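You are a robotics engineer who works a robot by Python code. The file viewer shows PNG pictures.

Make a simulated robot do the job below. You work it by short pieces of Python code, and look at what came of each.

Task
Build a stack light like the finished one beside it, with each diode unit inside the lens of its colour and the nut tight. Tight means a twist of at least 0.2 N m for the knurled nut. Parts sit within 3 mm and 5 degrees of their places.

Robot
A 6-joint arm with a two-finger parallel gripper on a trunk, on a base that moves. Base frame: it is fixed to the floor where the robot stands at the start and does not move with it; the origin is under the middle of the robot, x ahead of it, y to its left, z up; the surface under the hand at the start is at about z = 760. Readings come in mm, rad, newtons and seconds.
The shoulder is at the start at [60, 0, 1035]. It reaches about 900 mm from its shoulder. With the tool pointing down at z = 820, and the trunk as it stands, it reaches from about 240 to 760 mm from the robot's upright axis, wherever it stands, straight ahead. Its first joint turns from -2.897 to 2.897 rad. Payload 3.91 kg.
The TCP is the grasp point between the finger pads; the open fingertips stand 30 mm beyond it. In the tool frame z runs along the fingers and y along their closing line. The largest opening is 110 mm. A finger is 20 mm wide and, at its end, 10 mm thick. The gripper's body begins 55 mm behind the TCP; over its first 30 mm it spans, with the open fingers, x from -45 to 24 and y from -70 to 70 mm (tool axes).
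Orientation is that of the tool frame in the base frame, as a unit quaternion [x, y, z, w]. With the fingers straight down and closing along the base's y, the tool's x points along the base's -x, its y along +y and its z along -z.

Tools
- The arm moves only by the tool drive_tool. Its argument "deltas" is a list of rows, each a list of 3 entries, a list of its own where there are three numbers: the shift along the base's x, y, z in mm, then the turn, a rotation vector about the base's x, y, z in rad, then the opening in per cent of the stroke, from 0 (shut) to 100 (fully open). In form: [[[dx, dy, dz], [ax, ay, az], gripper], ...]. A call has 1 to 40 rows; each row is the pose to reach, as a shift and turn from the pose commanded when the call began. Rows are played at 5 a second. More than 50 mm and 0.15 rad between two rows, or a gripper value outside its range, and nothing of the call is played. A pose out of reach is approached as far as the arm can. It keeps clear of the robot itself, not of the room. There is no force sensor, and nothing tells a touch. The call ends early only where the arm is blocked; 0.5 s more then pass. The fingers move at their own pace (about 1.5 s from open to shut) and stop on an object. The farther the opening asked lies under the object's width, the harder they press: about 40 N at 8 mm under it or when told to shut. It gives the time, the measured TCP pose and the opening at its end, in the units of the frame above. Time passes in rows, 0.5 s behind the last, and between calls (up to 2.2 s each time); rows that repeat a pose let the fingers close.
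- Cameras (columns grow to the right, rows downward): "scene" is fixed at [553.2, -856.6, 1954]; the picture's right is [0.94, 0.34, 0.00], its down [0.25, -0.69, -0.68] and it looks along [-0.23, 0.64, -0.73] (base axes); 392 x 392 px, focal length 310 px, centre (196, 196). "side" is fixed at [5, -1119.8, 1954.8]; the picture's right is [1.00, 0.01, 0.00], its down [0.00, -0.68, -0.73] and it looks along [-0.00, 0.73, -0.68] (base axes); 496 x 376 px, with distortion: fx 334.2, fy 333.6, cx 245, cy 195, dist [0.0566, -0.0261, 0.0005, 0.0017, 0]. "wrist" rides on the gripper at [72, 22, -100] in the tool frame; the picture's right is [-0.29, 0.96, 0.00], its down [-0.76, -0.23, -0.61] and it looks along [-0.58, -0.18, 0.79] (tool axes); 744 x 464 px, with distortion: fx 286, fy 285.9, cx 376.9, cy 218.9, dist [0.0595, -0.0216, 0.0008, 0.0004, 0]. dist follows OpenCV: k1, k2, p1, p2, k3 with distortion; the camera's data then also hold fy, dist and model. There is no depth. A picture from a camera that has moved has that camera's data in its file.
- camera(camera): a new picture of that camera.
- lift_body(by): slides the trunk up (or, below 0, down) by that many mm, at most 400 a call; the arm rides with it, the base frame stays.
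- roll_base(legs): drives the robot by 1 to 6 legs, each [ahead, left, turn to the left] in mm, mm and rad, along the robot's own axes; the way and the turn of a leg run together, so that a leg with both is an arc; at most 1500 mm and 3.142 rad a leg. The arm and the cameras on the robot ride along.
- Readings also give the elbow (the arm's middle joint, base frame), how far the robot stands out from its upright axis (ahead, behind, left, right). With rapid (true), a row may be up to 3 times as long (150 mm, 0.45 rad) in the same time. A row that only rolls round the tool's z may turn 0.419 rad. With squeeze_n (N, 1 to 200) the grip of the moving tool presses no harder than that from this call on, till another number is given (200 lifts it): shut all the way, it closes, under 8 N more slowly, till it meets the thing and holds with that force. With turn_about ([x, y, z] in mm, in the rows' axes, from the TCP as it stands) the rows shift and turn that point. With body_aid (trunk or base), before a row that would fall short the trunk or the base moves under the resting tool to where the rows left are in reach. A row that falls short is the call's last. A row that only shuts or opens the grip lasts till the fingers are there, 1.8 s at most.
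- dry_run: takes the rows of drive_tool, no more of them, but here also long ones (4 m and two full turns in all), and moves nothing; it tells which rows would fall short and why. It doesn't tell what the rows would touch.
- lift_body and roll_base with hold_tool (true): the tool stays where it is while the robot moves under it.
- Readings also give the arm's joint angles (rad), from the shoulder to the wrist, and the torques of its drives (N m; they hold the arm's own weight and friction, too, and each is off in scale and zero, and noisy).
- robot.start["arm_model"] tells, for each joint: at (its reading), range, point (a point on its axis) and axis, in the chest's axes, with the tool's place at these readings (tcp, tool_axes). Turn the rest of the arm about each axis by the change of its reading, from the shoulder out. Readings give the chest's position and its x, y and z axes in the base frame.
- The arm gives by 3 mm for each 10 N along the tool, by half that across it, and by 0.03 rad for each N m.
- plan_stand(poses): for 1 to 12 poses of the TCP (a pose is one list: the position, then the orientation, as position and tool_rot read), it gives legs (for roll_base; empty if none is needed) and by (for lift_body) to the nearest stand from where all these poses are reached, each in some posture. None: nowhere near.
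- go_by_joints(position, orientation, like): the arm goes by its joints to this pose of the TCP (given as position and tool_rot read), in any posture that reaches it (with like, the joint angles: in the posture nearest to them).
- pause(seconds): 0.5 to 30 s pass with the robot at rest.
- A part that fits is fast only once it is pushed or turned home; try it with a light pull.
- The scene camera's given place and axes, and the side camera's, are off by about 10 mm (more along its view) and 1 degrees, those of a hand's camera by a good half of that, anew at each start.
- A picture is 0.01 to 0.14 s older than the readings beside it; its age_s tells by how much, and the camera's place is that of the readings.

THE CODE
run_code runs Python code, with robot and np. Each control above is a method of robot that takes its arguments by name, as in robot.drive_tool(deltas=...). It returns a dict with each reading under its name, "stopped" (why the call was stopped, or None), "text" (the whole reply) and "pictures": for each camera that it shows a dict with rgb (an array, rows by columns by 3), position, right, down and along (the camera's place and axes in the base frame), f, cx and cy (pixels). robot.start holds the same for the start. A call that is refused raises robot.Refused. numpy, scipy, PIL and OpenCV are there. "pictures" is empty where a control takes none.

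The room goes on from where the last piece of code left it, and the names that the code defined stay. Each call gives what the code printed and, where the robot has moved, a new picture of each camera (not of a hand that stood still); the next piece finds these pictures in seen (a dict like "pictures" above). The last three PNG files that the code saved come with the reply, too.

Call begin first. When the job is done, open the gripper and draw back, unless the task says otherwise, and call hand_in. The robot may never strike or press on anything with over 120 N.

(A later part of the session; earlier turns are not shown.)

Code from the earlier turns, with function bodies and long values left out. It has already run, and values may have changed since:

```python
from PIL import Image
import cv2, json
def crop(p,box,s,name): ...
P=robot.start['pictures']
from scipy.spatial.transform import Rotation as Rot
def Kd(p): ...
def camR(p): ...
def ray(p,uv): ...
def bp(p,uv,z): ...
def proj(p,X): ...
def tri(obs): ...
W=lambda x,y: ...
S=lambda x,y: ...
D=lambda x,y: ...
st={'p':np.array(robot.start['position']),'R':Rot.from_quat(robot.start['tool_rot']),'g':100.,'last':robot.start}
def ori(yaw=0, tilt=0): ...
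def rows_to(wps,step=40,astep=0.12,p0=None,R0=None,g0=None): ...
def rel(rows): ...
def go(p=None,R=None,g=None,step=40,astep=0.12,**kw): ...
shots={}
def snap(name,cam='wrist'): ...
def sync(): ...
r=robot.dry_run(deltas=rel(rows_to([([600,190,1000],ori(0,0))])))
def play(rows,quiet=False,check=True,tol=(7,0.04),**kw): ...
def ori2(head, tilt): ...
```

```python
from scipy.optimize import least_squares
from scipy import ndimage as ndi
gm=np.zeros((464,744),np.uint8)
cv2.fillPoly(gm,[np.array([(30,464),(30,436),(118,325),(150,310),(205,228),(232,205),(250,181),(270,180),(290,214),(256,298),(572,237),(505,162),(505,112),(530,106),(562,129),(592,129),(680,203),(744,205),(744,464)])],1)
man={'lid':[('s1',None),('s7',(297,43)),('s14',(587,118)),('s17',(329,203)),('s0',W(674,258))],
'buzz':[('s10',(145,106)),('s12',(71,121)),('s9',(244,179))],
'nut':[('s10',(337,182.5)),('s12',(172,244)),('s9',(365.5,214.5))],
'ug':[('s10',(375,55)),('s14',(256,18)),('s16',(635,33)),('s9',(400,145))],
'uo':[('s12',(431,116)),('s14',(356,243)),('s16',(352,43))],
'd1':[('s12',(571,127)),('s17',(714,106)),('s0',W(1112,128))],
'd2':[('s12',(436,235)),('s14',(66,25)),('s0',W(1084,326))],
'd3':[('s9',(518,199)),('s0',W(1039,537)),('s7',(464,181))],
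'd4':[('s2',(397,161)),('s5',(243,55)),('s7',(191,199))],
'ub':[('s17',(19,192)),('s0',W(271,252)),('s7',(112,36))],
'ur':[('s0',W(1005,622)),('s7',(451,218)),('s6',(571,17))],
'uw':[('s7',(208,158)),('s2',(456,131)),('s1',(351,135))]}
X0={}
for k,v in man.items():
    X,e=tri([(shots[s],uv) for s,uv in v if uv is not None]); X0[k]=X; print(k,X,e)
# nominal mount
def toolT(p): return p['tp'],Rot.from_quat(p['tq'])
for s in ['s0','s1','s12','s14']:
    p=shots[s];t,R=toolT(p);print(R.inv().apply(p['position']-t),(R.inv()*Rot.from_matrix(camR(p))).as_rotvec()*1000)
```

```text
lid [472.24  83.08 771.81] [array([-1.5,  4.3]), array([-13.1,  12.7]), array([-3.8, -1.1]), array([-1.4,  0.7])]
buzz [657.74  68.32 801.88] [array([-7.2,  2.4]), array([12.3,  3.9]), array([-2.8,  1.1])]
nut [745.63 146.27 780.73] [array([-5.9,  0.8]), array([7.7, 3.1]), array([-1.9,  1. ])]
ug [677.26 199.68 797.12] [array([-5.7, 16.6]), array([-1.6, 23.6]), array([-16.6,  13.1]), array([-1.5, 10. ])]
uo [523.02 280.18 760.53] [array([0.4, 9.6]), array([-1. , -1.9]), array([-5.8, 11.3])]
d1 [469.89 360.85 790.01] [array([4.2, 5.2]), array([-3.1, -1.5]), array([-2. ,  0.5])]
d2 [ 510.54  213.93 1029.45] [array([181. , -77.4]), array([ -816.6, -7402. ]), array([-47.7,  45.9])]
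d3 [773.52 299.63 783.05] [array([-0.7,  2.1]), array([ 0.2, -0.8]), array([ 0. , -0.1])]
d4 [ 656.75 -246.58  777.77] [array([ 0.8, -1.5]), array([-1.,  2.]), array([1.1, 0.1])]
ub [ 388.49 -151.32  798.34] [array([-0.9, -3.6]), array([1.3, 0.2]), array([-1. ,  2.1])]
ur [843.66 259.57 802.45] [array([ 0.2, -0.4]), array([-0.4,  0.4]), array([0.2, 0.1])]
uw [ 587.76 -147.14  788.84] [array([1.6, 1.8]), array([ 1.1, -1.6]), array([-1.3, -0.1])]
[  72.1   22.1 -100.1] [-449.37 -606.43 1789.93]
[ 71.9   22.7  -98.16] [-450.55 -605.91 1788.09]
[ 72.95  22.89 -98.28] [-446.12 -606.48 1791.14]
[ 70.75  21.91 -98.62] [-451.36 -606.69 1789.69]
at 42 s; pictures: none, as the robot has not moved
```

```python
man['d2'].remove(('s14',(66,25))); man['d3'].append(('s14',(66,25))); X0['d2']=np.array([600,350,780.])
he=np.zeros(6)
def cor(p,he_=None,dp=None):
    h=he if he_ is None else he_
    R=camR(p); q=dict(p)
    pos=np.array(p['position'])+R@h[:3]; R2=R@Rot.from_rotvec(h[3:6]).as_matrix()
    if dp is not None:
        pos=pos+dp[:3]; R2=Rot.from_rotvec(dp[3:]).as_matrix()@R2
    q['position']=pos;q['right'],q['down'],q['along']=R2.T
    return q
def BA(obs,X0,he0,pern=False,sp=0.7,sa=0.002,spx=0.4):
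    names=list(X0); ss=sorted({o[1] for o in obs})
    def unpack(x):
        X={k:x[6+3*i:9+3*i] for i,k in enumerate(names)}; o=6+3*len(names)
        dp={s:(x[o+6*i:o+6*i+6] if pern else None) for i,s in enumerate(ss)}
        return x[:6],X,dp
    def f(x):
        h,X,dp=unpack(x); cs={s:cor(shots[s],h,dp[s]) for s in ss}
        r=[(proj(cs[s],X[k])-uv)/spx for k,s,uv in obs]
        if pern: r+= [dp[s]/np.array([sp]*3+[sa]*3) for s in ss]
        return np.concatenate(r)
    x0=np.concatenate([he0]+[X0[k] for k in names]+([np.zeros(6*len(ss))] if pern else []))
    s=least_squares(f,x0,loss='soft_l1',f_scale=2,x_scale='jac'); h,X,dp=unpack(s.x)
    return h,X,dp,s.fun[:2*len(obs)].reshape(-1,2)*spx,s
obs=[(k,s,np.array(uv,float)) for k,v in man.items() for s,uv in v if uv is not None]
he,X1,_,res,_=BA(obs,X0,he)
print(he[:3],he[3:]*1000); 
for k in X1: print(k,X1[k],[(o[1],np.round(r,1).tolist()) for o,r in zip(obs,res) if o[0]==k])
```

```text
[-3.31  4.38 13.29] [  3.06   5.91 -10.15]
lid [477.7   84.21 775.09] [('s7', [0.1, 0.2]), ('s14', [-0.3, 0.2]), ('s17', [-1.8, 0.0]), ('s0', [0.4, 0.1])]
buzz [669.15  66.76 794.95] [('s10', [-0.5, 0.5]), ('s12', [0.1, -0.2]), ('s9', [1.3, -0.4])]
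nut [758.66 143.52 769.03] [('s10', [-0.8, 0.4]), ('s12', [0.2, 0.2]), ('s9', [0.5, -0.7])]
ug [680.78 198.09 785.93] [('s10', [-0.7, -0.1]), ('s14', [-0.4, -0.4]), ('s16', [-0.1, -0.1]), ('s9', [0.9, -0.9])]
uo [525.24 271.76 784.27] [('s12', [0.5, 0.5]), ('s14', [0.4, 0.0]), ('s16', [0.3, 0.3])]
d1 [476.82 359.29 777.85] [('s12', [0.7, 0.4]), ('s17', [-0.3, 0.1]), ('s0', [-0.8, -0.1])]
d2 [601.72 340.23 775.22] [('s12', [0.0, 0.2]), ('s0', [-0.3, -0.3])]
d3 [778.35 295.76 777.13] [('s9', [0.8, -0.1]), ('s0', [-0.5, -0.3]), ('s7', [-0.1, -0.3]), ('s14', [0.0, -0.3])]
d4 [ 667.65 -249.36  773.68] [('s2', [-0.2, 0.1]), ('s5', [0.3, -0.1]), ('s7', [-0.2, -0.1])]
ub [ 401.1  -162.16  784.9 ] [('s17', [-0.2, -0.9]), ('s0', [0.2, 0.1]), ('s7', [0.1, 2.2])]
ur [856.49 258.88 787.34] [('s0', [-0.2, -0.3]), ('s7', [0.1, 0.3]), ('s6', [0.0, -0.0])]
uw [ 596.83 -150.52  783.79] [('s7', [0.5, 0.5]), ('s2', [0.4, -0.6]), ('s1', [-0.9, 0.1])]
at 42 s; pictures: none, as the robot has not moved
```

```python
def gray(p): 
    return p['rgb'].astype(np.float32).max(2)
def findhole(p,X,r=3.6,mask=gm):
    c=cor(p); Xc=(X-c['position'])@camR(c)
    if Xc[2]<40 or np.hypot(*Xc[:2])/Xc[2]>1.5: return None
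    a=np.linspace(0,2*np.pi,24,endpoint=False); ring=np.c_[np.cos(a),np.sin(a),0*a]
    uv=proj(c,X)
    if not(8<uv[0]<736 and 8<uv[1]<456): return None
    if mask is not None and mask[int(uv[1])-5:int(uv[1])+6,int(uv[0])-5:int(uv[0])+6].any(): return None
    g=gray(p)
    ro=proj(c,X+ring*r*1.35)-uv; ri=proj(c,X+ring*r*0.7)-uv
    best=None
    d=np.arange(-4,4.01,0.2); DU,DV=np.meshgrid(d,d)
    def samp(o): return ndi.map_coordinates(g,[(uv[1]+DV)[...,None]+o[:,1],(uv[0]+DU)[...,None]+o[:,0]],order=1,mode='nearest')
    so=samp(ro); si=samp(ri)
    sc=np.sqrt(np.maximum(so-si,0)).mean(-1)-np.sqrt(np.maximum(si-so,0)).mean(-1)
    sc=ndi.gaussian_filter(sc,1.5)
    i=np.unravel_index(sc.argmax(),sc.shape)
    if min(i)==0 or max(i)==len(d)-1 or sc[i]<2.5: return None
    return uv+[DU[i],DV[i]]
obs=[]
for s,p in shots.items():
    for k,X in X1.items():
        uv=findhole(p,X,3.0 if k in('nut','lid') else 3.6)
        if uv is not None: obs.append((k,s,uv))
print(len(obs))
h0,X2,_,res,_=BA(obs,X1,he); print(h0[:3],h0[3:]*1000,np.median(np.abs(res)))
he,X2,dps,res,sol=BA(obs,X1,he,pern=True); print(he[:3],he[3:]*1000,np.median(np.abs(res)))
print('sd',np.sqrt(np.diag(np.linalg.inv(sol.jac.T@sol.jac)))[:6]*[1,1,1,1e3,1e3,1e3])
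for k in X2: print(k,X2[k],[(o[1],np.round(r,1).tolist()) for o,r in zip(obs,res) if o[0]==k and np.abs(r).max()>0.6], sum(o[0]==k for o in obs))
for s in dps: print(s,dps[s][:3],dps[s][3:]*1000)
```

```text
78
[-4.05  3.95 12.66] [ 1.55  8.21 -8.26] 0.2947602302072898
[-3.9   3.83 13.21] [ 2.64  7.91 -7.92] 0.05894807072763708
sd [0.42 0.89 1.63 1.91 1.37 1.56]
lid [477.05  83.75 774.01] [] 7
buzz [668.2   67.11 795.2 ] [] 7
nut [755.4  145.05 773.14] [] 9
ug [680.1  197.86 786.73] [] 9
uo [525.53 271.43 786.02] [] 9
d1 [477.37 361.1  774.3 ] [] 2
d2 [602.06 339.86 774.61] [] 5
d3 [779.97 296.45 775.11] [] 6
d4 [ 667.81 -249.13  774.04] [] 7
ub [ 399.4  -159.57  787.07] [] 5
ur [857.9  258.68 787.16] [] 7
uw [ 596.35 -149.43  786.48] [] 5
s0 [ 0.14 -0.03 -0.18] [-0.1  -0.06 -0.1 ]
s1 [0.08 0.07 0.03] [-0.17 -0.55 -0.99]
s10 [-0.23 -0.18  0.39] [-0.57  0.19 -0.61]
s11 [-0.36  0.2  -0.63] [1.24 1.48 0.6 ]
s12 [0.59 0.52 0.17] [ 0.96 -0.98 -0.17]
s13 [ 0.08 -0.57 -0.17] [-1.12 -0.05 -0.49]
s14 [-0.27  0.12  0.31] [0.61 0.02 0.02]
s15 [ 0.1   0.25 -0.1 ] [ 0.59 -0.23  0.25]
s16 [ 0.07 -0.15 -0.27] [-0.19  0.19 -0.82]
s17 [-0.45 -0.69  0.08] [-1.18  0.69 -0.81]
s2 [0.05 0.01 0.19] [ 1.1  -0.46  0.2 ]
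s3 [ 0.19  0.14 -0.07] [ 1.09 -0.61 -0.32]
s4 [-0.37  0.23  0.02] [0.41 1.72 1.12]
s5 [ 0.07 -0.06  0.34] [-0.09 -1.2   0.07]
s6 [ 0.15 -0.14  0.01] [-0.52 -0.63 -0.68]
s7 [ 0.01 -0.31 -0.07] [-1.35 -0.08  1.21]
s8 [-0.2  -0.08 -0.18] [-0.65  1.02  0.3 ]
s9 [0.35 0.65 0.1 ] [ 0.86 -0.6   1.07]
at 42 s; pictures: none, as the robot has not moved
```

```python
def circ(c,r,n=72,a0=0,a1=2*np.pi):
    a=np.linspace(a0,a1,n,endpoint=False); return np.array(c)+r*np.c_[np.cos(a),np.sin(a),0*a]
def overlay(p,curves,box=None,s=4,name=None,gain=1.0,pad=25,gamma=1.0):
    c=cor(p); uvs=[proj(c,X).reshape(-1,2) for X in curves]
    if box is None:
        U=np.concatenate(uvs); box=(int(max(0,U[:,0].min()-pad)),int(max(0,U[:,1].min()-pad)),int(min(744,U[:,0].max()+pad)),int(min(464,U[:,1].max()+pad)))
    im=p['rgb'][box[1]:box[3],box[0]:box[2]]
    if s is None: s=700/max(im.shape[:2])
    im=cv2.resize(im,None,fx=s,fy=s,interpolation=cv2.INTER_CUBIC)
    im=np.clip(255*(im/255.)**gamma*gain,0,255).astype(np.uint8)
    cols=[(255,255,0),(0,255,255),(255,0,255),(0,255,0),(255,128,0)]
    for i,uv in enumerate(uvs):
        for u in uv:
            q=((u-box[:2]+0.5)*s-0.5)
            if np.all(np.abs(q)<1e4): cv2.circle(im,(int(round(q[0])),int(round(q[1]))),1,cols[i%5],-1)
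    if name: Image.fromarray(im).save(name)
    return im
def tile(ims,name,ncol=None):
    ncol=ncol or len(ims); h=max(i.shape[0] for i in ims); w=max(i.shape[1] for i in ims); nr=-(-len(ims)//ncol)
    T=np.zeros((h*nr,w*ncol,3),np.uint8)
    for k,i in enumerate(ims): T[(k//ncol)*h:(k//ncol)*h+i.shape[0],(k%ncol)*w:(k%ncol)*w+i.shape[1]]=i
    Image.fromarray(T).save(name)
def edges(p,X,Xn,rng=3,mask=gm,sign=0,minG=6,c=None):
    # X: curve points; Xn: same points shifted along the outward normal. returns edge points & normals
    c=c or cor(p); uv=proj(c,X).reshape(-1,2)
    t=proj(c,Xn).reshape(-1,2)-uv; t/=np.linalg.norm(t,axis=1)[:,None]; n=np.c_[t[:,1],-t[:,0]]
    d=np.arange(-rng,rng+.01,0.1); U=uv[:,None]+n[:,None]*d[None,:,None]
    im=p['rgb'].astype(np.float32)
    v=np.stack([ndi.map_coordinates(im[...,k],[U[...,1],U[...,0]],order=3,mode='nearest') for k in range(3)],-1)
    G=np.linalg.norm(ndi.gaussian_filter1d(v,4,axis=1,order=1,mode='nearest'),axis=-1)*10
    i=G.argmax(1); g=G.max(1)
    Zc=((X-c['position'])@camR(c)); 
    ok=(i>1)&(i<len(d)-2)&(g>minG)&(uv[:,0]>4)&(uv[:,0]<740)&(uv[:,1]>4)&(uv[:,1]<460)&(Zc[:,2]>20)&(np.hypot(Zc[:,0],Zc[:,1])<1.6*Zc[:,2])
    if mask is not None: ok&=mask[np.clip(uv[:,1],0,463).astype(int),np.clip(uv[:,0],0,743).astype(int)]==0
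    return U[np.arange(len(U)),i],n,ok
def tang(X,c):
    d=X-c; return X+0.01*np.c_[-d[:,1],d[:,0],0*d[:,0]]
def fitcircs(ps,x0,model,rngs=(3,2,1.5),mask=gm,free=None,minG=6):
    # model(x,campos)-> list of (X,Xtangent)
    x=np.array(x0,float); free=list(range(len(x))) if free is None else free
    cs=[cor(p) for p in ps]
    for rng in rngs:
        E=[[edges(p,X,T,rng,mask,c=c,minG=minG) for X,T in model(x,c['position'])] for p,c in zip(ps,cs)]
        def f(y):
            z=x.copy(); z[free]=y; r=[]
            for c,Es in zip(cs,E):
                for (X,T),(e,n,ok) in zip(model(z,c['position']),Es):
                    if ok.any(): r.append(((proj(c,X[ok]).reshape(-1,2)-e[ok])*n[ok]).sum(1))
            return np.concatenate(r)
        s=least_squares(f,x[free],loss='cauchy',f_scale=0.5); x[free]=s.x
    return x,np.median(np.abs(s.fun)),len(s.fun)
def arc(c,r,cam,side='all',n=48,m=0.15):
    c=np.array(c,float); d=cam[:2]-c[:2]; a=np.arctan2(d[1],d[0]); D=np.linalg.norm(d)
    h=np.arccos(min(1,r/D)) if D>r else 0
    if side=='near': X=circ(c,r,n,a-h+m*h,a+h-m*h) if h>0 else circ(c,r,n)
    elif side=='far': X=circ(c,r,n,a+h+m,a+2*np.pi-h-m)
    else: X=circ(c,r,n)
    return X,tang(X,c)
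# lens rims, first guesses
L0={}
for k,v in {'Lg':[('s0',W(110,325)),('s1',(227,46)),('s4',(247,108)),('s7',(48,76))],'Lb':[('s0',W(254,480)),('s1',(277,127)),('s2',(393,96)),('s7',(125,151))],'Lw':[('s0',W(581,420)),('s1',(417,98)),('s7',(262,123))],'Lr':[('s0',W(531,610)),('s1',(379,190)),('s5',(323,71)),('s2',(452,193))],'Lo':[('s2',(332,176)),('s5',(186,97)),('s6',(125,46))],'rodb':[('s0',W(412,373)),('s17',(130,279)),('s7',(186,99)),('s4',(346,66))],'tip':[('s1',(324,145)),('s2',(620,142)),('s4',(349,208))]}.items():
    X,e=tri([(cor(shots[s]),uv) for s,uv in v]); L0[k]=X; print(k,X,e)
X=L0['Lw']; z=np.array([0,0,1.])
tile([overlay(shots['s9'],[circ(X,30),circ(X,26),circ([X[0],X[1],760],30)],s=None),overlay(shots['s10'],[circ(X2['buzz'],25),circ(X2['buzz']-4*z,30),circ([*X2['buzz'][:2],760],30)],s=None,gamma=.6)],'a.png')
tile([overlay(shots['s17'],[circ(X2['d1'],25),circ(X2['d1']-4*z,30)],s=None,gamma=.6),overlay(shots['s12'],[circ(X2['d2'],25),circ(X2['d2']-4*z,30)],s=None,gamma=.6)],'b.png')
```

```text
Lg [ 412.28 -281.17  796.3 ] [array([ 0.7, -0.2]), array([0.4, 1. ]), array([-0. ,  0.8]), array([-1.1, -1.4])]
Lb [ 542.98 -269.33  794.74] [array([-0.2, -0.5]), array([0.1, 0.1]), array([0.1, 0.1]), array([0. , 0.5])]
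Lw [563.17 -15.66 795.36] [array([-0.4, -0. ]), array([ 0.2, -0.4]), array([0.5, 0.5])]
Lr [ 723.37 -129.84  791.64] [array([-0.6, -0.7]), array([-0.5,  0.1]), array([1.3, 0.6]), array([0.2, 0.4])]
Lo [ 691.78 -372.6   798.7 ] [array([ 0.4, -1.3]), array([0.2, 1.3]), array([0.5, 0.5])]
rodb [ 497.53 -113.7   789.12] [array([ 0.5, -0.9]), array([-1.1, -0.6]), array([-0.2, -0.2]), array([0.8, 1.8])]
tip [ 497.06 -115.77 1082.03] [array([-1.2,  0.4]), array([0.7, 3.6]), array([-1.5, -2.3])]
at 42 s; pictures: a.png, b.png
```

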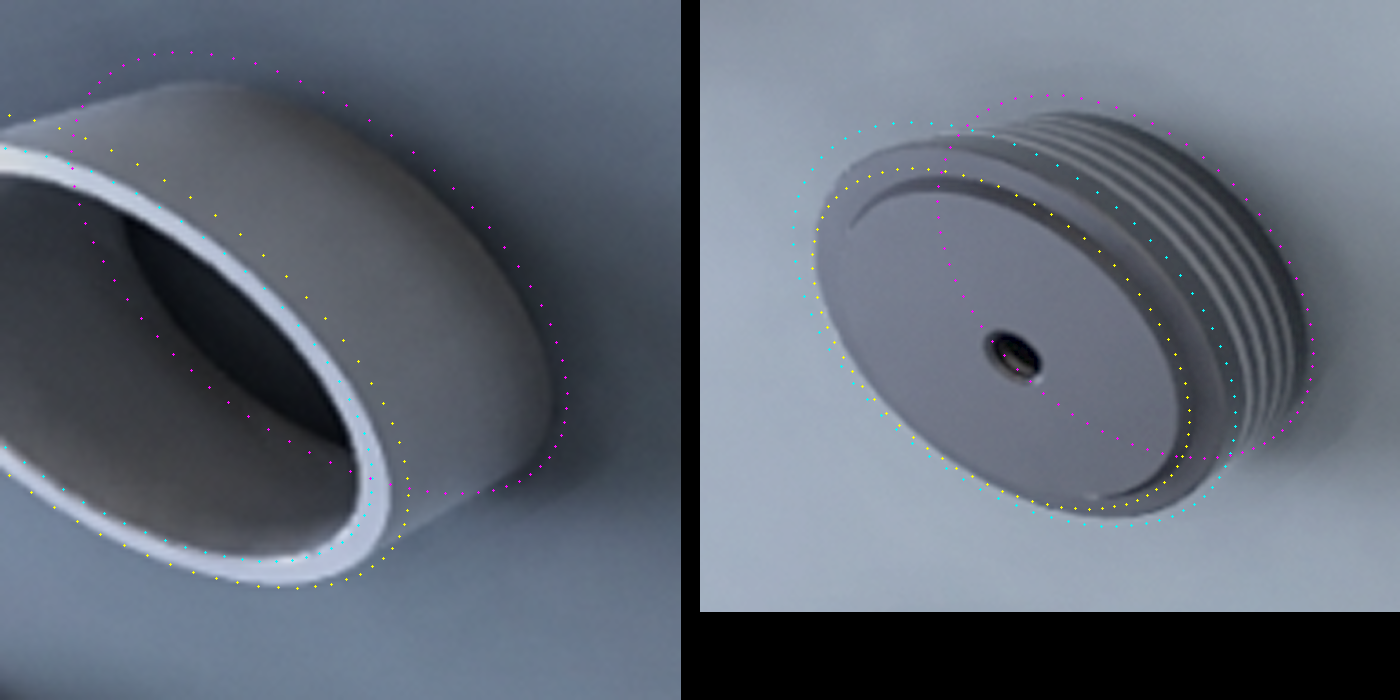

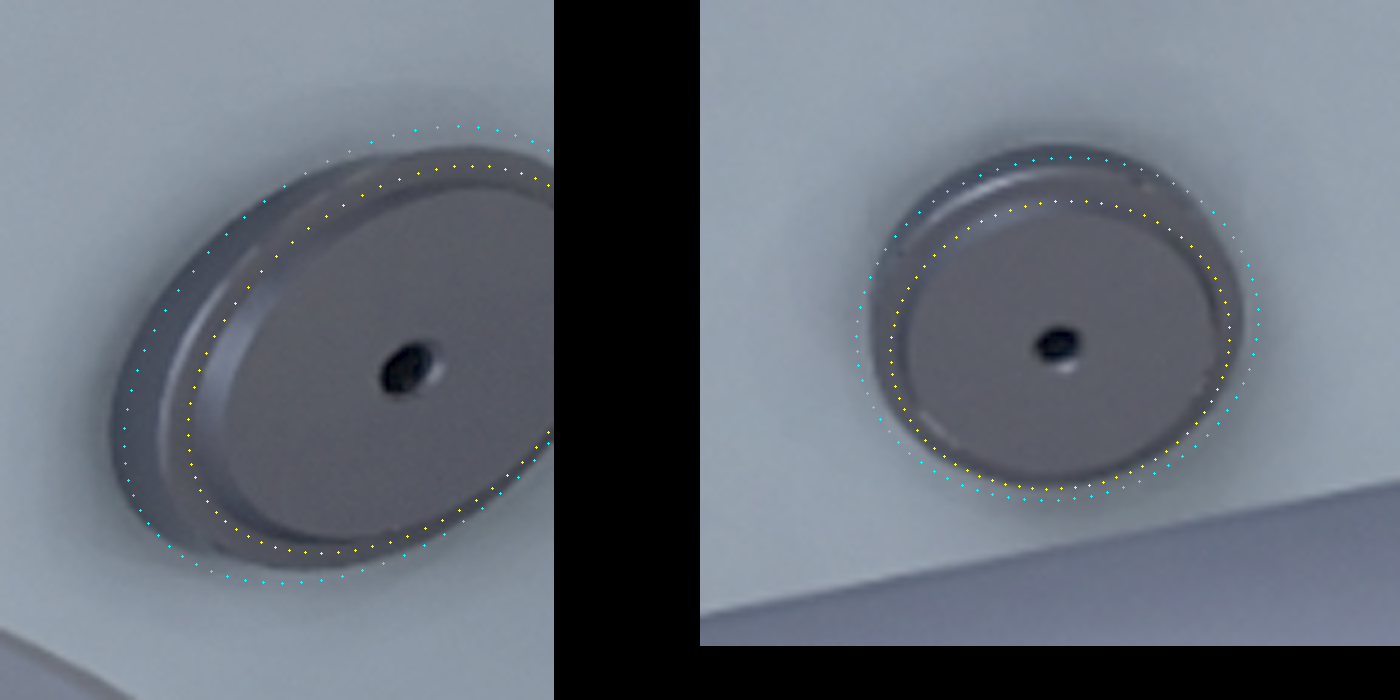

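```python
def vis(X,R=30,dmax=700):
    out=[]
    for s,p in shots.items():
        if not s.startswith('s'): continue
        c=cor(p); Xc=(X-c['position'])@camR(c)
        if Xc[2]<40 or np.hypot(*Xc[:2])/Xc[2]>1.3 or np.linalg.norm(Xc)>dmax: continue
        uv=proj(c,X)
        if 5<uv[0]<739 and 5<uv[1]<459 and not gm[int(uv[1]),int(uv[0])]: out.append(s)
    return out
def mlens(x,cam): return [arc(x[:3],x[3],cam,'far'),arc(x[:3],x[4],cam,'near'),arc([x[0],x[1],x[5]],x[3],cam,'near')]
LX={}
for k in ['Lw','Lb','Lg','Lr','Lo']:
    ss=vis(L0[k]); x,e,n=fitcircs([shots[s] for s in ss],[*L0[k][:2],796,28,24.5,761],mlens); LX[k]=x; print(k,x,e,n,ss)
def mdisc(x,cam): return [arc([x[0],x[1],x[2]],x[3],cam,'far'),arc([x[0],x[1],x[4]],x[3],cam,'near')]
for k in ['d1','d2','d3','d4','buzz','lid']:
    ss=vis(X2[k],dmax=450) or vis(X2[k]); x,e,n=fitcircs([shots[s] for s in ss],[*X2[k][:2],X2[k][2]-4,28,764],mdisc); LX[k]=x; print(k,x,e,n,ss)
for k in ['ug','uo','ub','uw','ur','nut']:
    ss=vis(X2[k],dmax=450) or vis(X2[k]); x,e,n=fitcircs([shots[s] for s in ss],[*X2[k][:3],11,761],mdisc); LX[k]=x; print(k,x,e,n,ss)
tile([overlay(shots[s],[circ(X2[k],11),circ([*X2[k][:2],760],11),circ(X2[k],3.5,24)],s=None) for s,k in [('s10','ug'),('s16','ug'),('s10','nut'),('s17','lid')]],'a.png',2)
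```

```text
Lw [564.52 -17.08 795.15  27.77  24.53 759.34] 0.3404981879041488 965 ['s0', 's1', 's3', 's4', 's7', 's9', 's11']
Lb [ 543.88 -271.23  793.64   24.69   24.26  753.47] 0.3464473601718852 832 ['s1', 's2', 's3', 's4', 's7', 's17']
Lg [ 414.21 -284.85  792.69   25.46   23.78  754.02] 0.31380963951650787 576 ['s1', 's3', 's4', 's7']
Lr [ 721.49 -129.09  795.33   27.03   23.79  759.68] 0.4194993105878613 1168 ['s1', 's2', 's3', 's4', 's5', 's6', 's8', 's9', 's11']
Lo [ 695.36 -374.9   790.91   25.68   23.38  752.68] 0.2572006748765779 720 ['s2', 's3', 's5', 's6', 's8']
d1 [442.59 252.31 898.32  12.54 894.45] 0.09635436244469177 70 ['s17']
d2 [608.88 347.26 752.6   30.09 743.65] 0.29536055926307414 192 ['s11', 's12']
d3 [778.28 295.11 774.54  27.15 765.3 ] 0.5321146196950012 265 ['s9', 's11', 's13', 's14']
d4 [ 667.63 -248.53  772.11   27.77  763.23] 0.30733447324123997 588 ['s1', 's2', 's3', 's4', 's5', 's8', 's11']
buzz [668.77  65.74 790.81  27.83 764.23] 0.19331034785704118 266 ['s9', 's10', 's12']
lid [477.52  84.15 770.75  28.55 773.32] 0.40383933488136525 224 ['s14', 's15', 's17']
ug [680.29 198.53 787.73  11.67 760.41] 0.513938086973962 556 ['s9', 's10', 's11', 's13', 's14', 's16']
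uo [525.45 271.43 784.96  12.1  761.1 ] 0.417400918648495 444 ['s12', 's13', 's14', 's15', 's16']
ub [405.28 -44.53 863.21   7.5  845.46] 0.09409482148801601 96 ['s17']
uw [ 596.91 -149.69  785.42   11.73  758.23] 0.20320199327199903 479 ['s1', 's2', 's3', 's4', 's7']
ur [868.75 264.04 778.81  12.28 750.92] 0.10962002478324101 96 ['s13']
nut [754.15 146.17 775.24  12.24 765.59] 0.37423019088317044 367 ['s9', 's10', 's11', 's12', 's13']
at 42 s; pictures: a.png
```

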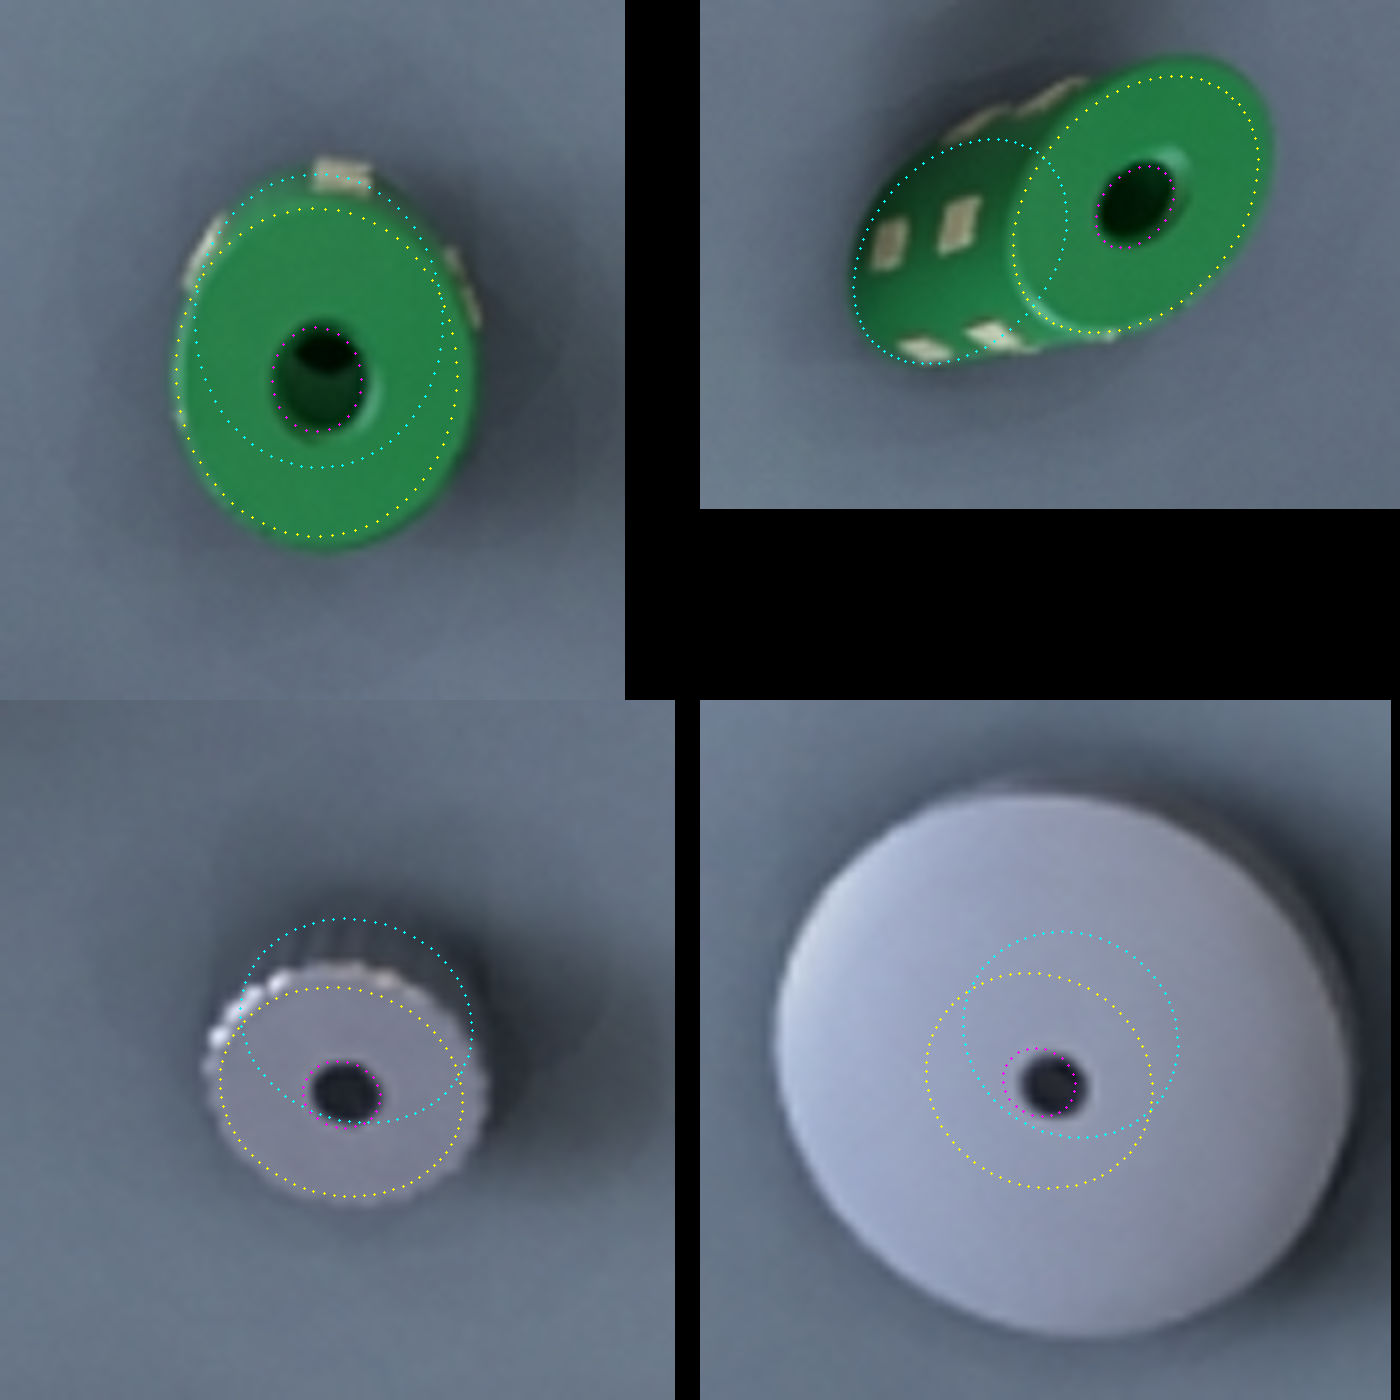

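```python
AM=robot.start['arm_model']; JI=[0,1,3,4,5,6]
q_at=np.array(AM['at'])[JI]; qlim=np.array(AM['range'])[JI]; JP=np.array(AM['point'])[JI]; JA=np.array(AM['axis'])[JI]; JA/=np.linalg.norm(JA,axis=1)[:,None]
T0=np.array(AM['tcp']); TR0=Rot.from_matrix(np.array(AM['tool_axes']).T).as_matrix()
def rod_(a,t):
    K=np.array([[0,-a[2],a[1]],[a[2],0,-a[0]],[-a[1],a[0],0]]); return np.eye(3)+np.sin(t)*K+(1-np.cos(t))*K@K
def chest():
    r=st['last']; return np.array(r['chest position']),np.array(r['chest axes']).T
def fk(q,ch=None):
    c,C=ch or chest(); R=C.copy(); t=c.copy(); Ps=[];As=[]
    for i in range(6):
        Ps.append(R@JP[i]+t); As.append(R@JA[i])
        M=rod_(JA[i],q[i]-q_at[i]); t=R@(JP[i]-M@JP[i])+t; R=R@M
    return R@T0+t,R@TR0,np.array(Ps),np.array(As)
def ik(p,R,q0,ch=None,it=60):
    q=np.array(q0,float); Rm=R.as_matrix()
    for _ in range(it):
        t,M,Ps,As=fk(q,ch); e=np.r_[(p-t)/300,Rot.from_matrix(Rm@M.T).as_rotvec()]
        if np.linalg.norm(e)<1e-4: return q,True
        J=np.r_[np.cross(As,t-Ps).T/300,As.T]
        dq=np.linalg.solve(J.T@J+1e-4*np.eye(6),J.T@e); q+=dq*min(1,0.4/np.abs(dq).max())
    return q,False
def qnow(): return np.array(st['last']['joint angles'])[JI]
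def wrap(a): return (a+np.pi)%(2*np.pi)-np.pi
def iks(p,R,ch=None):
    # elbow-up solutions, both wrist branches
    ch=ch or chest(); w=np.array(p)-R.apply([0,0,205]); wl=ch[1].T@(w-ch[0])
    q,ok=ik(np.array(p,float),R,[-np.arctan2(wl[1],wl[0]-60),0.6,1.3,0.3,1.0,0],ch)
    if not ok or q[2]<0: return []
    q=wrap(q); q2=q.copy(); q2[3]=wrap(q[3]+np.pi); q2[4]=-q[4]; q2[5]=wrap(q[5]+np.pi)
    return sorted([q,q2],key=lambda a:-a[4])
def marg(q): return np.minimum(q-qlim[:,0],qlim[:,1]-q).min()
for s in ['s1','s8','s14','s16']:
    t,M,Ps,As=fk(np.array(shots[s]['q'])[JI]); print(t-shots[s]['tp'],(Rot.from_matrix(M)*Rot.from_quat(shots[s]['tq']).inv()).as_rotvec()*1000)
rodxy=np.array([497.3,-114.5])
for hd in [-120,-90,-75,-60,-45,-30,15,30,45,60,90]:
    print(hd,[[np.round(q,2).tolist() for q in iks([*rodxy,z],ori2(hd,60))[:1]] for z in (820,1130)])
```

```text
[ 0.9  -0.63 -0.  ] [ 0.02 -0.26 -0.1 ]
[-0.03 -1.26  0.46] [ 1.86 -0.11 -0.07]
[-0.27 -0.77  1.37] [ 1.07  0.4  -0.51]
[-0.14 -1.03  1.69] [ 1.31 -0.8  -0.72]
-120 [[[-0.08, 1.2, 1.22, -0.8, 1.52, -0.58]], [[-0.08, 0.68, 1.12, -0.88, 1.94, -1.04]]]
-90 [[[-0.14, 1.08, 1.56, -1.19, 1.18, -0.53]], [[-0.14, 0.46, 1.46, -1.03, 1.52, -1.2]]]
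-75 [[[-0.15, 1.04, 1.72, -1.46, 1.05, -0.44]], [[-0.15, 0.35, 1.61, -1.11, 1.28, -1.28]]]
-60 [[[-0.11, 1.01, 1.87, -1.82, 0.96, -0.29]], [[-0.11, 0.23, 1.76, -1.19, 1.03, -1.37]]]
-45 [[[-0.04, 0.99, 1.99, -2.24, 0.95, -0.14]], [[-0.04, 0.13, 1.87, -1.26, 0.73, -1.49]]]
-30 [[[0.09, 0.99, 2.07, -2.69, 0.98, -0.04]], [[0.09, 0.06, 1.95, -1.24, 0.4, -1.7]]]
15 [[[0.54, 0.99, 2.0, 2.26, 0.95, 0.13]], [[0.54, 0.13, 1.87, 1.26, 0.72, 1.5]]]
30 [[[0.62, 1.01, 1.88, 1.84, 0.96, 0.29]], [[0.62, 0.23, 1.76, 1.2, 1.01, 1.37]]]
45 [[[0.66, 1.04, 1.73, 1.48, 1.04, 0.43]], [[0.66, 0.34, 1.62, 1.12, 1.27, 1.28]]]
60 [[[0.66, 1.08, 1.57, 1.2, 1.17, 0.53]], [[0.66, 0.46, 1.46, 1.04, 1.51, 1.2]]]
90 [[[0.59, 1.2, 1.23, 0.81, 1.51, 0.58]], [[0.59, 0.68, 1.12, 0.88, 1.93, 1.05]]]
at 42 s; pictures: none, as the robot has not moved
```

```python
go([450,150,1280],ori(0,0))
go([450,-300,1330],ori(0,-20))
pt=np.array([570,-420,1440.]); v=P['scene']['position']-(pt-[70,0,0]); y=-v/np.linalg.norm(v); zt=np.array([1,0,0.]); zt-=y*(zt@y); zt/=np.linalg.norm(zt); Rd=Rot.from_matrix(np.array([np.cross(y,zt),y,zt]).T)
print(iks(pt,Rd))
go(pt,Rd)
p=snap('hand','scene')
def tcur(p,pts): return p['tp']+Rot.from_quat(p['tq']).apply(pts)
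uv=proj(p,tcur(p,[[0,0,0]]));b=(int(uv[0]-150),int(uv[1]-70),int(uv[0]+40),int(uv[1]+80))
im=cv2.resize(p['rgb'][b[1]:b[3],b[0]:b[2]],None,fx=6,fy=6,interpolation=cv2.INTER_CUBIC)
for X in [[x,0,z] for x in range(-50,151,50) for z in range(-250,51,50)]+[[72,22,-100],[-45,0,-55],[24,0,-55]]:
    q=(proj(p,tcur(p,[X]))-b[:2]+.5)*6; cv2.circle(im,(int(q[0]),int(q[1])),3,(255,255,0) if X[0]%50==0 else (255,0,0),-1)
Image.fromarray(im).save('a.png')
```

```text
pos [452.1, 145.1, 1278.9] err [ 2.1 -4.9 -1.1] aerr [-0. -0. -2.] w 110.0 q [-0.35  0.34  0.85  0.    1.95  0.35] tq [  0.41 -15.35  -4.84   0.05  -0.06   0.03]
pos [452.4, -303.2, 1328.3] err [ 2.4 -3.2 -1.7] aerr [7.88 5.28 1.39] w 110.0 q [ 0.75  0.48  0.55  0.25  1.86 -0.65] tq [ -0.06 -19.03  -4.91   0.17  -0.29   0.05]
[array([ 0.95,  0.7 ,  0.42,  1.24,  1.1 , -1.89]), array([ 0.95,  0.7 ,  0.42, -1.9 , -1.1 ,  1.25])]
pos [569.9, -424.1, 1439.7] err [-0.1 -4.1 -0.3] aerr [2.11 6.6  8.58] w 110.0 q [ 0.96  0.72  0.39  1.23  1.11 -1.87] tq [  0.21 -24.2   -5.26   1.32  -0.61  -0.04]
at 51 s; pictures: scene, wrist, side, a.png
```

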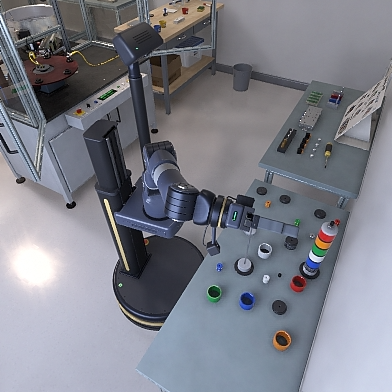

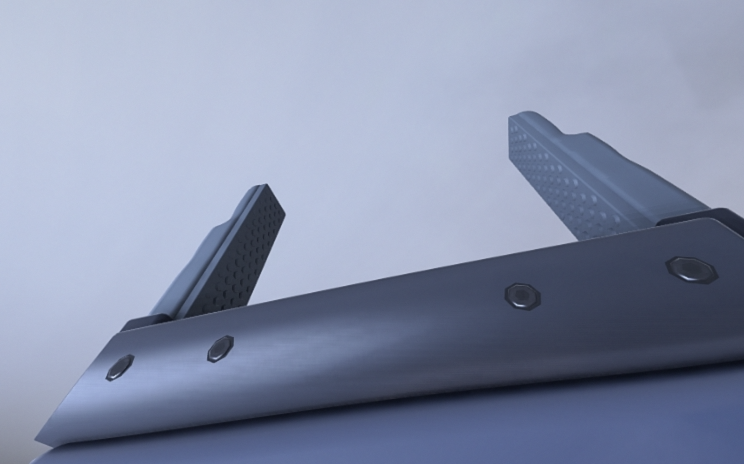

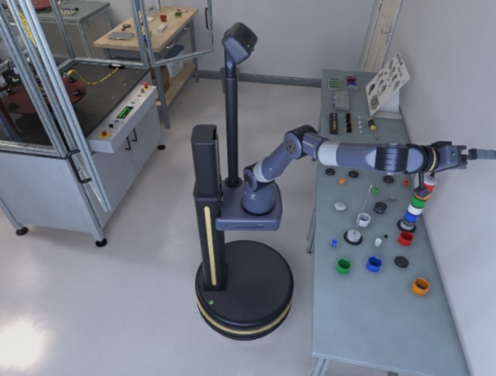

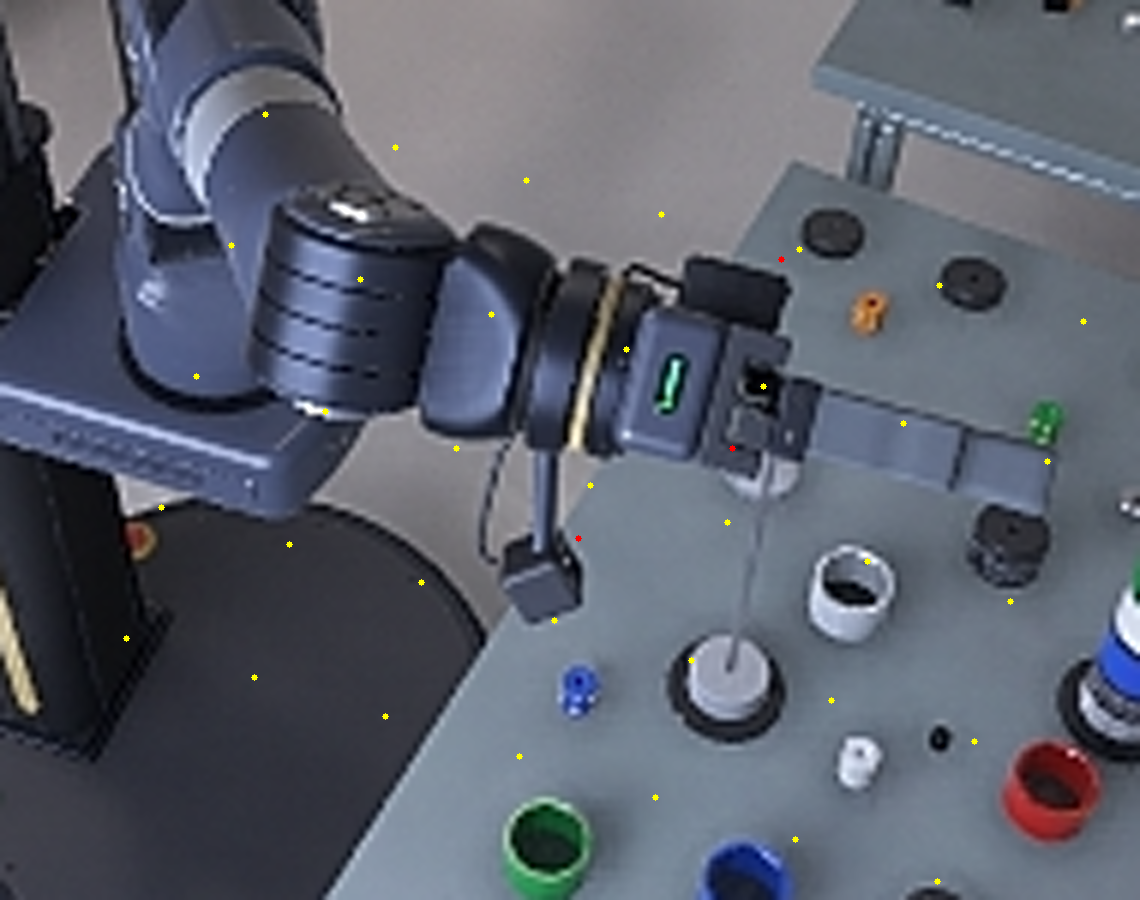

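```python
TH=55.
ZT=760.
OB={'rod':[497.3,-114.5,5,1085],'base':[497.3,-114.5,46,790],'sample':[755,-35,32,1090],'sbase':[755,-35,48,770],
'buzz':[668.5,66,28,796],'lid':[477.5,84,28,780],'nut':[755,145.5,13,775],'ug':[680.2,198.3,13,789],'uo':[525.5,271.4,13,789],'ub':[399.4,-159.6,13,789],'uw':[596.7,-149.6,13,789],'ur':[858,258.7,13,789],
'd1':[477.4,361,28,776],'d2':[602,340,28,776],'d3':[779.5,296,28,776],'d4':[667.7,-249,28,776],'Lw':[564.5,-17,28,797],'Lb':[543,-270,28,797],'Lg':[412.5,-282,28,797],'Lr':[721.5,-129,28,797],'Lo':[692,-373,28,797]}
OB['cap']=[*tri([(cor(shots['s9']),(69,189)),(cor(shots['s7']),(247,173)),(cor(shots['s2']),(470,154.5)),(cor(shots['s1']),(380,150))])[0][:2],8,780]; print(OB['cap'])
X,e=tri([(cor(shots['s8']),(250+528/3.5,855/3.5)),(cor(shots['s6']),(390,170)),(cor(shots['s5']),(405,209))]); print('sample top',X,e); OB['sample'][:2]=X[:2]; OB['sbase'][:2]=X[:2]
for s,uv in [('s2',(168,177)),('s1',(160,243)),('s7',(505,221)),('s7',(52,262)),('s0',(553,27)),('s0',(0,98)),('s0',(506,248))]: print(s,bp(cor(shots[s]),uv,760))
def hand_spheres(w):
    S=[]
    for sy in(-1,1):
        for z in np.arange(-55,26,8.):
            for x in(-5,5): S.append([x,sy*(w/2+(5 if z>0 else 8)),z,6.5 if z>0 else 9])
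    for x in(-37,-22,-8,4,16):
        for y in np.linspace(-62,62,11):
            for z in(-63,-77,-95): S.append([x,y,z,10])
    for z in(-115,-135,-155): S.append([0,0,z,45])
    for z in(-180,-205): S.append([0,0,z,62])
    S+= [[85,25,-110,22],[55,16,-112,10],[72,20,-130,14]]
    return np.array(S,float)
WALL=None
def clear(p,R,w,q=None,skip=(),ch=None,ob=None):
    S=hand_spheres(w); C=R.apply(S[:,:3])+p; r=S[:,3]; nf=44
    if q is not None:
        t,M,Ps,As=fk(q,ch); a=np.linspace(0,1,10)[:,None]
        C=np.r_[C,Ps[2]*(1-a)+Ps[4]*a,Ps[1]*(1-a)+Ps[2]*a]; r=np.r_[r,[60]*10,[70]*10]
    best=(1e9,None)
    for k,(x,y,rr,zt) in (ob or OB).items():
        if k in skip: continue
        dh=np.maximum(np.hypot(C[:,0]-x,C[:,1]-y)-rr,0); dv=np.maximum(C[:,2]-zt,0); d=(np.hypot(dh,dv)-r).min()
        if d<best[0]: best=(d,k)
    d=(C[nf:,2]-r[nf:]-ZT).min()+10
    if d<best[0]: best=(d,'table')
    if WALL is not None:
        d=(WALL[2]-C[:,:2]@WALL[:2]-r).min()
        if d<best[0]: best=(d,'wall')
    return best
```

```text
[np.float64(646.4981028055407), np.float64(-106.73547185483731), 8, 780]
sample top [ 756.79  -37.88 1088.94] [array([-0.9, -3.6]), array([ 0.1, -0.6]), array([0.4, 2.2])]
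s2 [ 742.05 -713.59  760.  ]
s1 [ 739.9  -706.78  760.  ]
s7 [920.45 375.56 760.  ]
s7 [ 737.07 -703.58  760.  ]
s0 [421.27 450.98 760.  ]
s0 [ 249.52 -541.47  760.  ]
s0 [918.97 370.29 760.  ]
at 51 s; pictures: none, as the robot has not moved
```

```python
WALL=np.array([0.986,-0.164,846.])
order=['buzz','ub','Lb','d4','uw','Lw','d1','ug','Lg','d2','uo','Lo','d3','ur','Lr','lid']
def grasp_pose(xy,zc,hd,back=3.,th=None):
    # zc: height of the lowest fingertip corner; part axis 'back' mm behind that corner
    R=ori2(hd,TH if th is None else th); h=np.array([np.cos(np.radians(hd)),np.sin(np.radians(hd)),0])
    corner=np.array([xy[0],xy[1],zc])+h*back
    return corner-R.apply([-10,0,30]),R
def opts(k,ob,ch=None,zc=None,w=None,hds=range(-150,151,15)):
    out=[]
    zc=zc or {'L':772,'u':774,'b':772,'d':763,'l':763}[k[0]]; w=w or (45 if k[0]=='u' else 76)
    for hd in hds:
        p,R=grasp_pose(ob[k][:2],zc,hd); qs=[q for q in iks(p,R,ch) if marg(q)>0.08 and q[2]>0.3]
        if not qs: continue
        q=qs[0]; c=clear(p,R,w,q,skip=(k,),ch=ch,ob=ob)
        if c[0]>8: out.append(f"{hd}:{c[0]:.0f}{c[1]}({q[4]:.1f},{q[3]:.1f})")
    return out
ob=dict(OB); zs=790
for k in order:
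    print(k,opts(k,ob)); ob.pop(k)
    zs+={'b':31,'L':36,'d':7}.get(k[0],0); ob['stack']=[497.3,-114.5,28,zs]
```

```text
buzz ['-90:19ug(1.6,-0.9)', '-75:15ug(1.3,-1.0)', '-60:8ug(1.1,-1.2)', '-45:20ug(0.9,-1.4)', '-30:35Lw(0.7,-1.8)', '-15:9Lw(0.6,-2.3)']
ub ['-90:8base(1.0,-1.3)', '-75:22base(0.9,-1.7)', '-60:27base(1.0,-2.1)', '-45:27base(1.1,-2.6)', '0:40base(1.1,2.4)', '15:45table(1.0,2.0)', '30:27Lg(1.0,1.6)']
Lb ['60:10Lg(1.4,0.9)', '75:36Lg(1.6,0.8)', '90:43table(1.9,0.7)']
d4 ['0:19uw(0.5,2.1)', '15:34table(0.7,1.7)', '30:33Lo(0.9,1.3)', '45:9Lo(1.1,1.1)']
uw ['60:19stack(1.2,1.1)', '75:25base(1.4,0.9)', '90:25base(1.7,0.8)', '105:25cap(1.9,0.7)']
Lw ['-135:43table(1.9,-0.5)', '-120:43table(1.7,-0.6)', '-105:22lid(1.5,-0.8)', '-90:13lid(1.3,-0.9)', '-75:14lid(1.1,-1.1)', '-60:17lid(1.0,-1.4)', '-45:18lid(0.8,-1.8)', '-30:15lid(0.8,-2.2)', '-15:13lid(0.8,-2.7)']
d1 ['-75:34table(1.8,-0.7)', '-60:34table(1.6,-0.8)', '-45:34table(1.3,-1.0)', '-30:34table(1.1,-1.2)', '-15:34table(0.9,-1.4)', '0:34table(0.8,-1.8)', '15:34table(0.7,-2.3)', '30:34table(0.7,-2.8)', '60:19uo(0.7,2.5)']
ug ['-60:36uo(1.3,-1.0)', '-45:36d2(1.1,-1.2)', '-30:29d2(0.8,-1.4)', '-15:33d2(0.6,-1.8)', '0:35uo(0.5,-2.3)', '30:45table(0.4,2.5)', '45:45nut(0.6,1.9)', '60:45table(0.7,1.5)', '75:40nut(1.0,1.2)']
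Lg ['-75:26base(0.9,-2.1)', '-60:42base(0.9,-2.5)', '-15:43table(0.9,2.4)', '0:43table(0.9,2.0)', '15:43table(0.9,1.6)', '30:43table(1.0,1.2)', '45:43table(1.2,1.0)', '60:43table(1.4,0.8)', '75:43table(1.5,0.7)', '90:43table(1.7,0.5)', '105:43table(1.8,0.4)']
d2 ['-45:34table(1.3,-1.0)', '-30:30uo(1.0,-1.2)', '-15:17uo(0.8,-1.5)', '105:26uo(1.2,1.1)', '120:33uo(1.5,0.9)']
uo ['-90:45table(1.8,-0.7)', '-75:45table(1.6,-0.8)', '-60:45table(1.4,-0.9)', '-45:45table(1.2,-1.1)', '-30:45table(1.0,-1.3)', '-15:45table(0.8,-1.7)', '0:45table(0.7,-2.1)', '15:45table(0.7,-2.6)', '45:45table(0.7,2.6)', '60:45table(0.7,2.1)', '75:45table(0.8,1.7)', '90:45table(1.0,1.3)', '105:45table(1.2,1.1)', '120:45table(1.4,0.9)', '135:45table(1.6,0.8)', '150:45table(1.8,0.7)']
Lo ['-45:23rod(0.3,-2.0)', '-15:43table(0.3,2.0)', '0:43table(0.6,1.5)', '15:43table(0.8,1.2)', '30:43table(1.1,1.1)']
d3 ['-15:34table(0.7,-1.2)', '0:34table(0.4,-1.4)', '15:34table(0.1,-1.9)', '30:31ur(0.1,1.9)', '45:25ur(0.4,1.4)', '60:24ur(0.7,1.2)']
ur ['0:24wall(0.4,-0.9)', '15:18wall(0.2,-0.3)', '30:13wall(0.3,0.8)']
Lr ['45:14stack(1.0,1.2)', '60:20cap(1.2,1.0)']
lid ['-150:34table(1.9,-0.2)', '-135:34table(1.8,-0.3)', '-120:34table(1.7,-0.5)', '-105:34table(1.5,-0.6)', '-90:34table(1.4,-0.8)', '-75:34table(1.2,-1.0)', '-60:34table(1.1,-1.2)', '-45:34table(0.9,-1.5)', '-30:34table(0.9,-1.9)', '-15:34table(1.0,-2.4)', '30:34table(1.0,2.6)', '45:34table(0.9,2.2)', '60:24base(0.9,1.7)', '150:22stack(1.7,0.4)']
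at 51 s; pictures: none, as the robot has not moved
```

```python
HD=-80.
Rrod=ori2(HD,TH); hv=np.array([np.cos(np.radians(HD)),np.sin(np.radians(HD)),0]); lv=np.array([-hv[1],hv[0],0]); up=np.array([0,0,1.])
def checkpath(rows,w=None,skip=(),verbose=True):
    q=qnow(); worst=(1e9,None); wm=9; mind=9; dq=0
    for i,(p,R,g) in enumerate(rows):
        q1,ok=ik(p,R,q); dq=max(dq,np.abs(q1-q).max()); q=q1
        if not ok: print('no ik at',i); return -1
        c=clear(p,R,w if w is not None else g*1.1,q,skip); wm=min(wm,marg(q)); mind=min(mind,abs(q[4]))
        if c[0]<worst[0]: worst=(c[0],c[1],i)
    if verbose: print('path: clear %.0f %s row %d/%d, joint margin %.2f, min|j6| %.2f, max dq %.2f'%(*worst,len(rows),wm,mind,dq))
    return worst[0] if wm>0 else -1
def safe(wps,minc=10,w=None,skip=(),step=40,astep=0.12,**kw):
    rows=rows_to(wps,step,astep); c=checkpath(rows,w,skip)
    if c<minc: raise RuntimeError('too close')
    return play(rows,**kw)
rod3=lambda z:np.array([*rodxy,z])
safe([([450,-200,1330],ori(0,-20)),([470,0,1230],ori(0,0)),([470,0,1230],ori2(HD,0)),(rod3(1130)-hv*60,Rrod)])
snap('t0')
safe([(rod3(1100)-hv*40,Rrod)]); snap('t1')
safe([(rod3(1060)-hv*40,Rrod)]); snap('t2')
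safe([(rod3(1060)-hv*30+lv*20,ori2(HD-35,TH))]); snap('t3')
safe([(rod3(1060)-hv*30-lv*20,ori2(HD+35,TH))]); snap('t4')
safe([(rod3(1060)-hv*40,Rrod)]); snap('t5')
def tw(p,pts):
    # tool points -> world, consistent with the picture's own camera pose
    Rc=camR(p); return p['position']+(Rc@(RCT.T@(np.array(pts,float).reshape(-1,3)-PCT).T)).T
PCT=np.mean([Rot.from_quat(p['tq']).inv().apply(p['position']-p['tp']) for k,p in shots.items() if k!='hand'],0)
RCT=Rot.from_matrix([Rot.from_quat(p['tq']).inv().as_matrix()@camR(p) for k,p in shots.items() if k!='hand']).mean().as_matrix()
print(PCT,RCT.T,np.std([Rot.from_quat(p['tq']).inv().apply(p['position']-p['tp']) for k,p in shots.items() if k!='hand'],0))
def fing(w): return [np.array([[x,s*w/2,30] for x in np.linspace(-10,10,11)]+[[x,s*w/2,z] for x in(-10,10) for z in np.arange(-30,30,3)]) for s in(-1,1)]
p=shots['t2']
overlay(p,[tw(p,f) for f in fing(110)]+[np.array([rod3(z) for z in np.arange(790,1083,4)])],box=(170,60,620,330),s=3.3,name='a.png')
tile([overlay(shots[s],[np.array([rod3(z) for z in np.arange(1040,1083,2)])],s=None) for s in['t1','t2','t3','t4']],'b.png',2)
```

```text
path: clear 67 rod row 40/41, joint margin 0.22, min|j6| 1.08, max dq 0.17
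pos [486.8, -59.6, 1129.9] err [-0.08 -4.19 -0.1 ] aerr [ 1.08 -2.15 -0.96] w 110.0 q [-0.26  0.37  1.54 -0.96  1.45 -1.24] tq [  0.14 -15.57  -4.7   -1.38   0.27   0.06]
path: clear 51 rod row 0/1, joint margin 0.63, min|j6| 1.38, max dq 0.07
pos [490.5, -77.5, 1098.6] err [ 0.15 -2.39 -1.4 ] aerr [-0.38  0.19 -5.47] w 110.0 q [-0.21  0.4   1.59 -0.99  1.37 -1.19] tq [  0.03 -15.39  -4.56  -1.2    0.36   0.01]
path: clear 51 rod row 0/1, joint margin 0.69, min|j6| 1.31, max dq 0.09
pos [490.3, -78.1, 1059.5] err [-0.05 -2.99 -0.5 ] aerr [-2.12 -1.87 -6.02] w 110.0 q [-0.21  0.46  1.64 -1.01  1.31 -1.1 ] tq [  0.32 -16.94  -4.02  -1.12   0.31   0.03]
path: clear 49 rod row 3/6, joint margin 0.22, min|j6| 1.39, max dq 0.09
pos [512.7, -86.0, 1059.2] err [ 0.91 -4.52 -0.8 ] aerr [-1.42  1.4  -6.37] w 110.0 q [-0.13  0.74  1.19 -0.78  1.78 -0.94] tq [  0.02 -23.31  -4.11  -1.23   0.42  -0.02]
path: clear 49 rod row 2/11, joint margin 0.31, min|j6| 0.72, max dq 0.12
pos [471.9, -92.3, 1058.6] err [-0.49 -3.87 -1.4 ] aerr [ 2.29  5.55 -1.06] w 110.0 q [-0.09  0.19  2.   -1.32  0.71 -1.29] tq [  0.04 -10.08  -4.55  -0.76   0.31   0.07]
path: clear 49 rod row 1/6, joint margin 0.69, min|j6| 0.83, max dq 0.12
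pos [491.7, -78.4, 1059.3] err [ 1.35 -3.29 -0.7 ] aerr [-0.6   2.69 -6.77] w 110.0 q [-0.21  0.47  1.64 -1.01  1.31 -1.1 ] tq [  0.67 -17.53  -4.42  -1.34   0.31   0.02]
[ 71.82  22.25 -98.83] [[-0.29  0.96 -0.  ]
 [-0.76 -0.23 -0.61]
 [-0.58 -0.18  0.79]] [1.31 1.23 1.06]
at 69 s; pictures: scene, wrist, side, a.png, b.png
```

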